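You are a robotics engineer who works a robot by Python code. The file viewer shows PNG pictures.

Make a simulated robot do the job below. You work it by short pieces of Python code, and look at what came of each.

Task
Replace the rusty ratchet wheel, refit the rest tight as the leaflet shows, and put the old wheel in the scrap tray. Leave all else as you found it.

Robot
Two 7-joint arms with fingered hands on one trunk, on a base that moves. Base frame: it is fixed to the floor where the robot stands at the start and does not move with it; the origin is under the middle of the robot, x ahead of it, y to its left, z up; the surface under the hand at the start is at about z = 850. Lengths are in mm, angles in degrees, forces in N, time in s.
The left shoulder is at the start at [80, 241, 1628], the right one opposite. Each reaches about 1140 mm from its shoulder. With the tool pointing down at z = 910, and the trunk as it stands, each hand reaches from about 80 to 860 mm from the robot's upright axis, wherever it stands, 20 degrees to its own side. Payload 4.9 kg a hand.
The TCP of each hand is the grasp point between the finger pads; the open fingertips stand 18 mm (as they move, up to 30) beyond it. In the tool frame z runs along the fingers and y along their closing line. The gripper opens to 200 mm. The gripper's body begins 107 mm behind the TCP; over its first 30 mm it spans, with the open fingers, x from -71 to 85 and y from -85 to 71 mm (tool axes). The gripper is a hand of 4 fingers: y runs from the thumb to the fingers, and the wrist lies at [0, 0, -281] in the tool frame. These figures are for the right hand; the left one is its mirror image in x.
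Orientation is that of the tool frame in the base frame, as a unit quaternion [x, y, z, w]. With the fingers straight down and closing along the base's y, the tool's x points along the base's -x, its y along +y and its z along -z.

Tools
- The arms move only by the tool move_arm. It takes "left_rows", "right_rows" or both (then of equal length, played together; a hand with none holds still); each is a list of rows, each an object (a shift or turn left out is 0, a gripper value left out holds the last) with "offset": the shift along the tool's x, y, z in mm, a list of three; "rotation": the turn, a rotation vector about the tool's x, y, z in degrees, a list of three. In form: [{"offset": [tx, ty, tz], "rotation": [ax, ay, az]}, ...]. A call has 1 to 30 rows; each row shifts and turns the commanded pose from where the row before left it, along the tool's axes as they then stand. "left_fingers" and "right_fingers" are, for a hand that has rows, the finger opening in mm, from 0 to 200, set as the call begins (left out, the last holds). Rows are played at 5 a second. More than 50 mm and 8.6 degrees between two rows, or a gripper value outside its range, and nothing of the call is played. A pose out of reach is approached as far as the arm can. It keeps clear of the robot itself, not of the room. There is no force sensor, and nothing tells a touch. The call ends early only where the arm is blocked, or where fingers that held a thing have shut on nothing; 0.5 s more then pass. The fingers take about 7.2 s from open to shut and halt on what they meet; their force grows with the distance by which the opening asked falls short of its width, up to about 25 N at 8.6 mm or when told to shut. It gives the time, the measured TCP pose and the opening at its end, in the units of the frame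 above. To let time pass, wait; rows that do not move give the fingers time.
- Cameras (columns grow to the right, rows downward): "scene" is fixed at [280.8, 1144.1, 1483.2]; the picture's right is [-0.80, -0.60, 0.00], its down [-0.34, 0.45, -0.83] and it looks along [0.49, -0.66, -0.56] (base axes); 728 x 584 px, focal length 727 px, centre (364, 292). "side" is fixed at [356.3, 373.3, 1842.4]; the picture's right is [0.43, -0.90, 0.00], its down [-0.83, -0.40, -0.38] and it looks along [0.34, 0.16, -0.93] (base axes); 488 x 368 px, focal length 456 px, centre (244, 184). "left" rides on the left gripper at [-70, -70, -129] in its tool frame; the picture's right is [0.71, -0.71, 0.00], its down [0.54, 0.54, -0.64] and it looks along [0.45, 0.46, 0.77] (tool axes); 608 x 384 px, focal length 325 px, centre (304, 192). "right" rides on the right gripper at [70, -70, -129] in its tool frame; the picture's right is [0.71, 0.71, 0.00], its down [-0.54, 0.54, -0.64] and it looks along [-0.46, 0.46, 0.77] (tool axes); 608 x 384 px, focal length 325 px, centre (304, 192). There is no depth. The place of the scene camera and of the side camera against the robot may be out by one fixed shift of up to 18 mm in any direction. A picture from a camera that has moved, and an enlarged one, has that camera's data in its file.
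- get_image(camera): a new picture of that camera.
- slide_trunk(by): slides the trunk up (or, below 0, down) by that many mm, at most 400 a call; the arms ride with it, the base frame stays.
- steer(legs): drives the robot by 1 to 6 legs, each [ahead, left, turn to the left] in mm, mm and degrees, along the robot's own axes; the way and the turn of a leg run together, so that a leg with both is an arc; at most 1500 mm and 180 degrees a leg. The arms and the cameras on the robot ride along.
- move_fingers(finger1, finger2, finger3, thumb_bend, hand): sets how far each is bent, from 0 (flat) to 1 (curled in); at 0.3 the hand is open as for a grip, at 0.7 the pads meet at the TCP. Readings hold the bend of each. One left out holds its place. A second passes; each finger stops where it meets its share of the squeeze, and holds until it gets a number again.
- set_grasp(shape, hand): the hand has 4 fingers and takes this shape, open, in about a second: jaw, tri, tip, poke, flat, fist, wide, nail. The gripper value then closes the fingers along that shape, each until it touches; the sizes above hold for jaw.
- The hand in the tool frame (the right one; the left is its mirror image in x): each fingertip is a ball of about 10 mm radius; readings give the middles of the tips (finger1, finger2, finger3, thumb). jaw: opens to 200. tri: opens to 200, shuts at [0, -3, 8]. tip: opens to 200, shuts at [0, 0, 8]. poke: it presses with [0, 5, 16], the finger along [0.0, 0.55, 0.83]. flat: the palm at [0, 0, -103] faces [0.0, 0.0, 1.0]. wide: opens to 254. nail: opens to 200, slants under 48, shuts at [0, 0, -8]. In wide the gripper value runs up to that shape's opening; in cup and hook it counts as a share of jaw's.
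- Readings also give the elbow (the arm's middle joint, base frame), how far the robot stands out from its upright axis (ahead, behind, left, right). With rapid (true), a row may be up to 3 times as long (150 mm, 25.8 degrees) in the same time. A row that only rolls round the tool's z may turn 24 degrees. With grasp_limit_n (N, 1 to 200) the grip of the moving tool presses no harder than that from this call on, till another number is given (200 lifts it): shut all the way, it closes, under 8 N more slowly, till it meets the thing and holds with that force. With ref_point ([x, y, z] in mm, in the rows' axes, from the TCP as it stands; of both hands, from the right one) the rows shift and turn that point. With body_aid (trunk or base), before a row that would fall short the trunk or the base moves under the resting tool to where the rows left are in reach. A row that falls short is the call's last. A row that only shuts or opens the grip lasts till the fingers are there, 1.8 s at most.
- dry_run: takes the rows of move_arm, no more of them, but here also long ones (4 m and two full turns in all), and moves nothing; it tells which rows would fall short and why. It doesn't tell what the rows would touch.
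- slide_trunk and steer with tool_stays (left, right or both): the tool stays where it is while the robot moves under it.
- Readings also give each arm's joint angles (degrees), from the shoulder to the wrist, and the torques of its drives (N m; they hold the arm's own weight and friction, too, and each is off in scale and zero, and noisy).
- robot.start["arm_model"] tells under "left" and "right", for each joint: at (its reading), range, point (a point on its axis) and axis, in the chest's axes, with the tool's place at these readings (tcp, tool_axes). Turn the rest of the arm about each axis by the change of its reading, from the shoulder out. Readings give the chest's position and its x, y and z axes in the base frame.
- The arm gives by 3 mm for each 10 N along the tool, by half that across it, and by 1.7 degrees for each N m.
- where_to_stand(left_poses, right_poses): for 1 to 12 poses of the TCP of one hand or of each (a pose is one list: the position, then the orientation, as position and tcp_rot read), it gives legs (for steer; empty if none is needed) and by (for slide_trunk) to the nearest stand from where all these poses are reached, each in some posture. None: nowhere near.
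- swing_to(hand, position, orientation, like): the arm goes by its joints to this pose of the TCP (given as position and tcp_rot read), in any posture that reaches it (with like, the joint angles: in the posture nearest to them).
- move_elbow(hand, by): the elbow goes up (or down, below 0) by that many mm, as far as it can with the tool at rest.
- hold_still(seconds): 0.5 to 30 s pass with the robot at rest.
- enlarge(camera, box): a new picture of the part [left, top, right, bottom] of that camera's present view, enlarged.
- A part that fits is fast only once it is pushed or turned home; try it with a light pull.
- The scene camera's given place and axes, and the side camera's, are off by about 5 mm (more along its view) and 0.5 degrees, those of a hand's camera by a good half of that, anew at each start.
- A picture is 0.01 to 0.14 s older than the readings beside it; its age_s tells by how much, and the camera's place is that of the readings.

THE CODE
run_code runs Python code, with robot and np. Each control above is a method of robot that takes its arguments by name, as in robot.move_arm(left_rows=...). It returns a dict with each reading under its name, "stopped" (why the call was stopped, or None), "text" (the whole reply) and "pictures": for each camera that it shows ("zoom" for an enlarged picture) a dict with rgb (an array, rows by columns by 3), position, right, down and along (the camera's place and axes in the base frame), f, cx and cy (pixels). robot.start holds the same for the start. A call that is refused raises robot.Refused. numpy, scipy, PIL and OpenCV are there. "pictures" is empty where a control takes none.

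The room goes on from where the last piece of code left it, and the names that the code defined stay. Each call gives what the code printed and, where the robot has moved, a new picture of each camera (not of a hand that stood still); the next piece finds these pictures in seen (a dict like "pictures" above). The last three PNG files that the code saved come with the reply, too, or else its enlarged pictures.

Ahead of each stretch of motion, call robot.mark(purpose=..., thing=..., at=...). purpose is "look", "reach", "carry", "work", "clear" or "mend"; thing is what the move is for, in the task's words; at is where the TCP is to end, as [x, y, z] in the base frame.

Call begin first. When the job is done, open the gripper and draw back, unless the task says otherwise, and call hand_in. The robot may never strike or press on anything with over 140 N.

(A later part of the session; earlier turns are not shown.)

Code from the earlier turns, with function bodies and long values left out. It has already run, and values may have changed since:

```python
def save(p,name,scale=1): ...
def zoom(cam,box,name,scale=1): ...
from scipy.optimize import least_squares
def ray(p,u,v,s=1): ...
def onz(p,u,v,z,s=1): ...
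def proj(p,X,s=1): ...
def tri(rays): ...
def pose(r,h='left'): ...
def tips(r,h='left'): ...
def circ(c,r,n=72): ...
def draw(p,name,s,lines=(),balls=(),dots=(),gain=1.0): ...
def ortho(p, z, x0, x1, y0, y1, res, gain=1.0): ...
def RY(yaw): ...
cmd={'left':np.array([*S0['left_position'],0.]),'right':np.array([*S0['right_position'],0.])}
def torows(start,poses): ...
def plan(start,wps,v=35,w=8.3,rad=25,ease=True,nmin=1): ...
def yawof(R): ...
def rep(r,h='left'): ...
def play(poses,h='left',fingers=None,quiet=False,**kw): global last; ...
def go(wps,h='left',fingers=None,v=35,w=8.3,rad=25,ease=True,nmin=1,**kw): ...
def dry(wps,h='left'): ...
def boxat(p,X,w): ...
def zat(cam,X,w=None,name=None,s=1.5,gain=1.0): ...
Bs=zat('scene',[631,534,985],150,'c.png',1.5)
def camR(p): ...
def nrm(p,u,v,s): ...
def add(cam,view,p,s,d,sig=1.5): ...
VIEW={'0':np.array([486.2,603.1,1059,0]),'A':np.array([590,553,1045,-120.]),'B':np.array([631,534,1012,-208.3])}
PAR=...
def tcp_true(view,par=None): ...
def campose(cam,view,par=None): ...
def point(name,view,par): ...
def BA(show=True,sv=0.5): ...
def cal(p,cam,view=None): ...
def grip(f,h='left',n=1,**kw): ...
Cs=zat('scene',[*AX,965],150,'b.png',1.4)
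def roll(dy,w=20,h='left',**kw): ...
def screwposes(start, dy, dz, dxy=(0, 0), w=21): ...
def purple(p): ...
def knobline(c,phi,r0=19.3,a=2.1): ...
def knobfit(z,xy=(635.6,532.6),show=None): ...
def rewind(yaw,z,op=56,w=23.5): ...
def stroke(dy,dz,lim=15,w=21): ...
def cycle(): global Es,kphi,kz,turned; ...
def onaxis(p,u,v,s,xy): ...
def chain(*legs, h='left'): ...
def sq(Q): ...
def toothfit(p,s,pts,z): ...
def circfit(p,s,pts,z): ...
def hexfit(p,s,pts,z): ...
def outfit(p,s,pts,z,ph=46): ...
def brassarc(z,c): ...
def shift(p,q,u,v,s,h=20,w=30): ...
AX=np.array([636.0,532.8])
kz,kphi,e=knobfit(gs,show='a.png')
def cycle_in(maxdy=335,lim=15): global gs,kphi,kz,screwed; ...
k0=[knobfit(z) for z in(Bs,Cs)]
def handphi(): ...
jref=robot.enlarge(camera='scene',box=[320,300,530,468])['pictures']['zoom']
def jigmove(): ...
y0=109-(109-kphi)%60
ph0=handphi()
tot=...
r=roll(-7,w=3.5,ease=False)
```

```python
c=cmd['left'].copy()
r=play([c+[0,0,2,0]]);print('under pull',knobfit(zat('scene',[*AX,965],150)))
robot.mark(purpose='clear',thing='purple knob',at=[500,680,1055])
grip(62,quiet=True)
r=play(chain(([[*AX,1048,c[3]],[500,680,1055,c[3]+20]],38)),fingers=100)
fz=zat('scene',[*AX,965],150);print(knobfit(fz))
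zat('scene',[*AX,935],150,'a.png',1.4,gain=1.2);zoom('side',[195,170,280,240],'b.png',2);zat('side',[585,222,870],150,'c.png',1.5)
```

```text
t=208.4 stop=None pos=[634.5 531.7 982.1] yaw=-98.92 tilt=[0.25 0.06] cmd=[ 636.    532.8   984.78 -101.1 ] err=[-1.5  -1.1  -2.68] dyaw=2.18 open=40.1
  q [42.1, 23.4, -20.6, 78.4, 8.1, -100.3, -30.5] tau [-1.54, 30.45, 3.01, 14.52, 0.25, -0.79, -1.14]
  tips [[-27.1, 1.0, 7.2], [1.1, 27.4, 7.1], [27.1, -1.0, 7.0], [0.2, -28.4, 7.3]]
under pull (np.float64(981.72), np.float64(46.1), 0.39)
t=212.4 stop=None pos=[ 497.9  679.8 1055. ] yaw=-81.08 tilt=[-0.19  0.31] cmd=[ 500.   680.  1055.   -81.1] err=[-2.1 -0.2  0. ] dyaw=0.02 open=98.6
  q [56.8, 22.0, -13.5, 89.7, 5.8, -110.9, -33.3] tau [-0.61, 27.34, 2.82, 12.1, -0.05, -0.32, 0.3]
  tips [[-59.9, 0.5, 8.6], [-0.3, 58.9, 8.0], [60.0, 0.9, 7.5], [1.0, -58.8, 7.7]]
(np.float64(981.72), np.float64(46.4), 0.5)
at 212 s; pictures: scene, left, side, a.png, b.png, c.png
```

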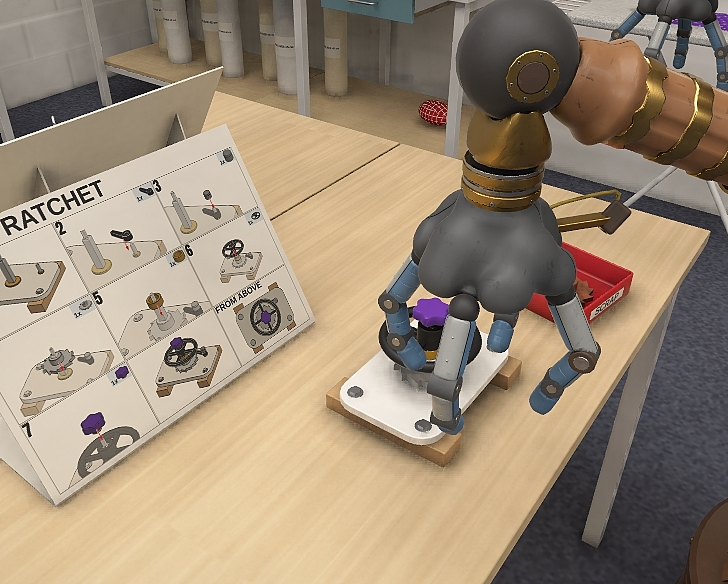

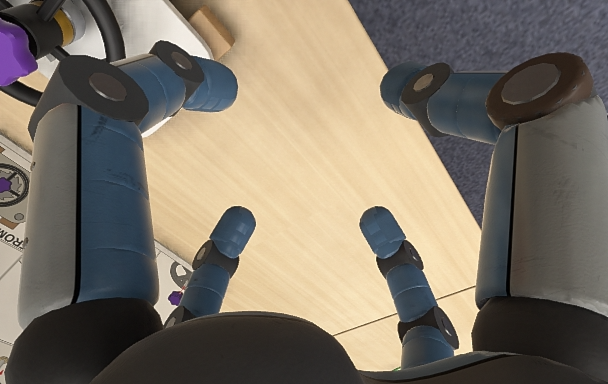

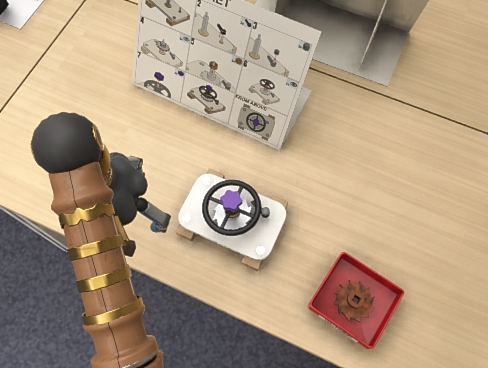

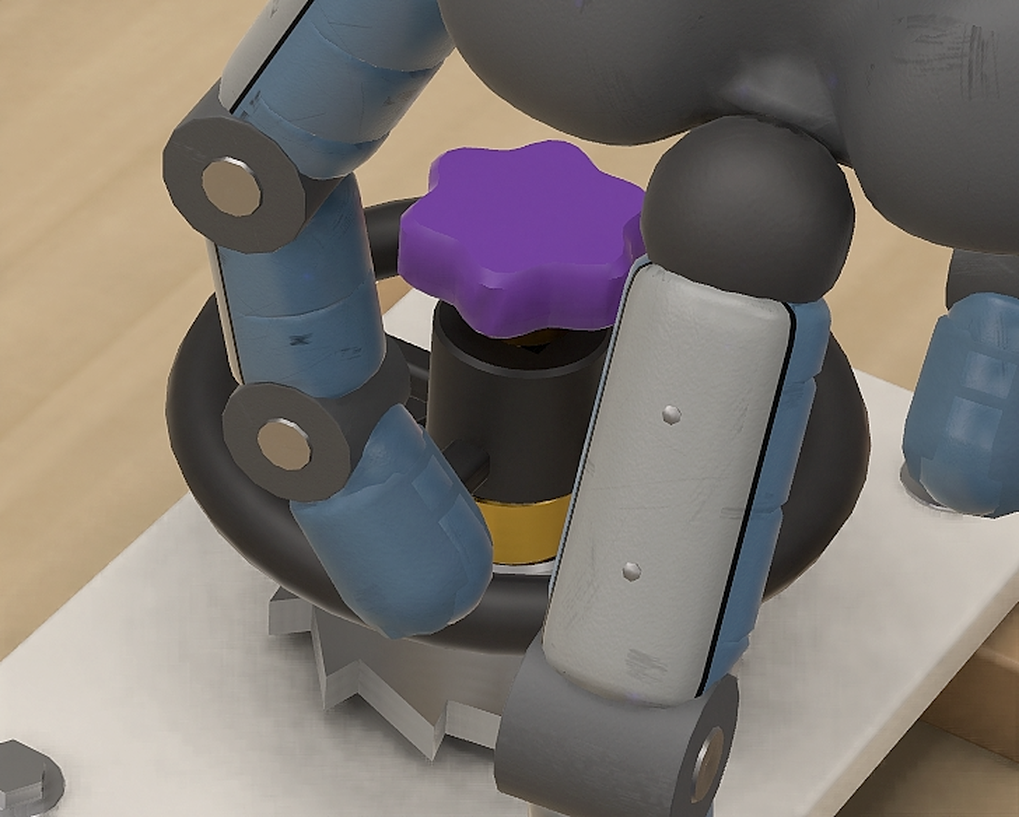

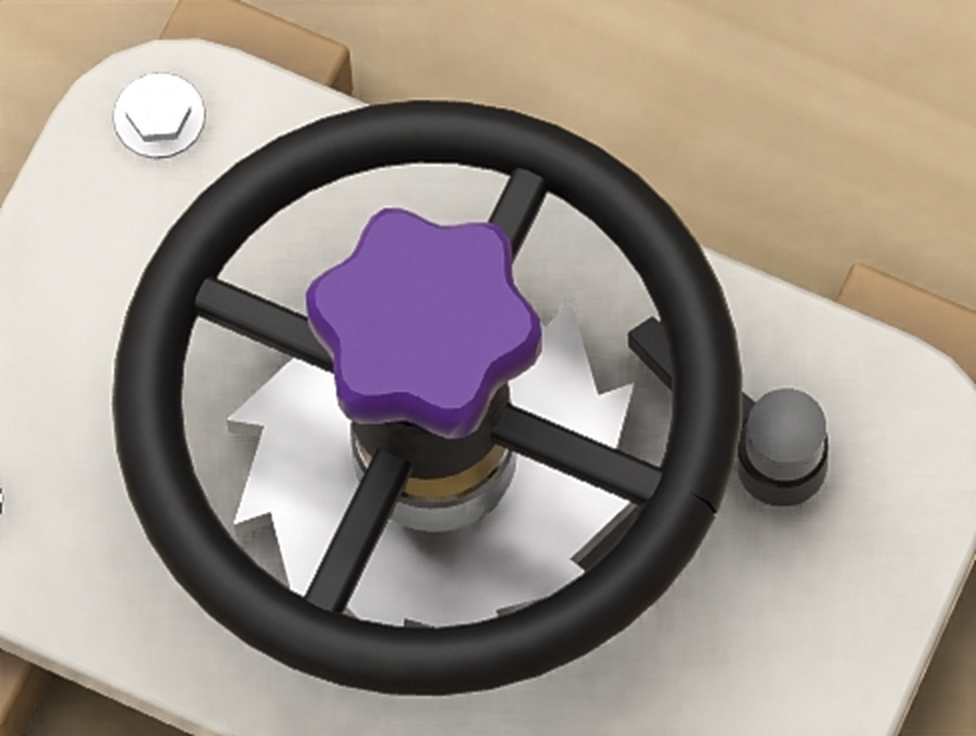

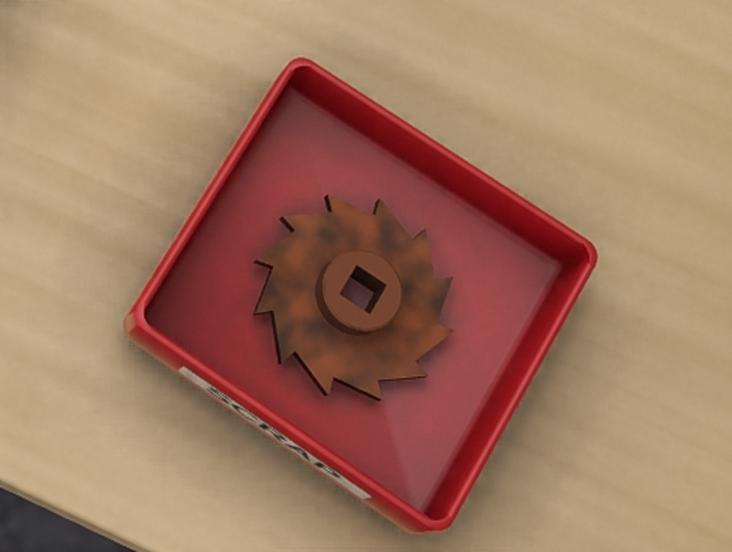

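Request:
hand_in()

```text
Handed in.
```

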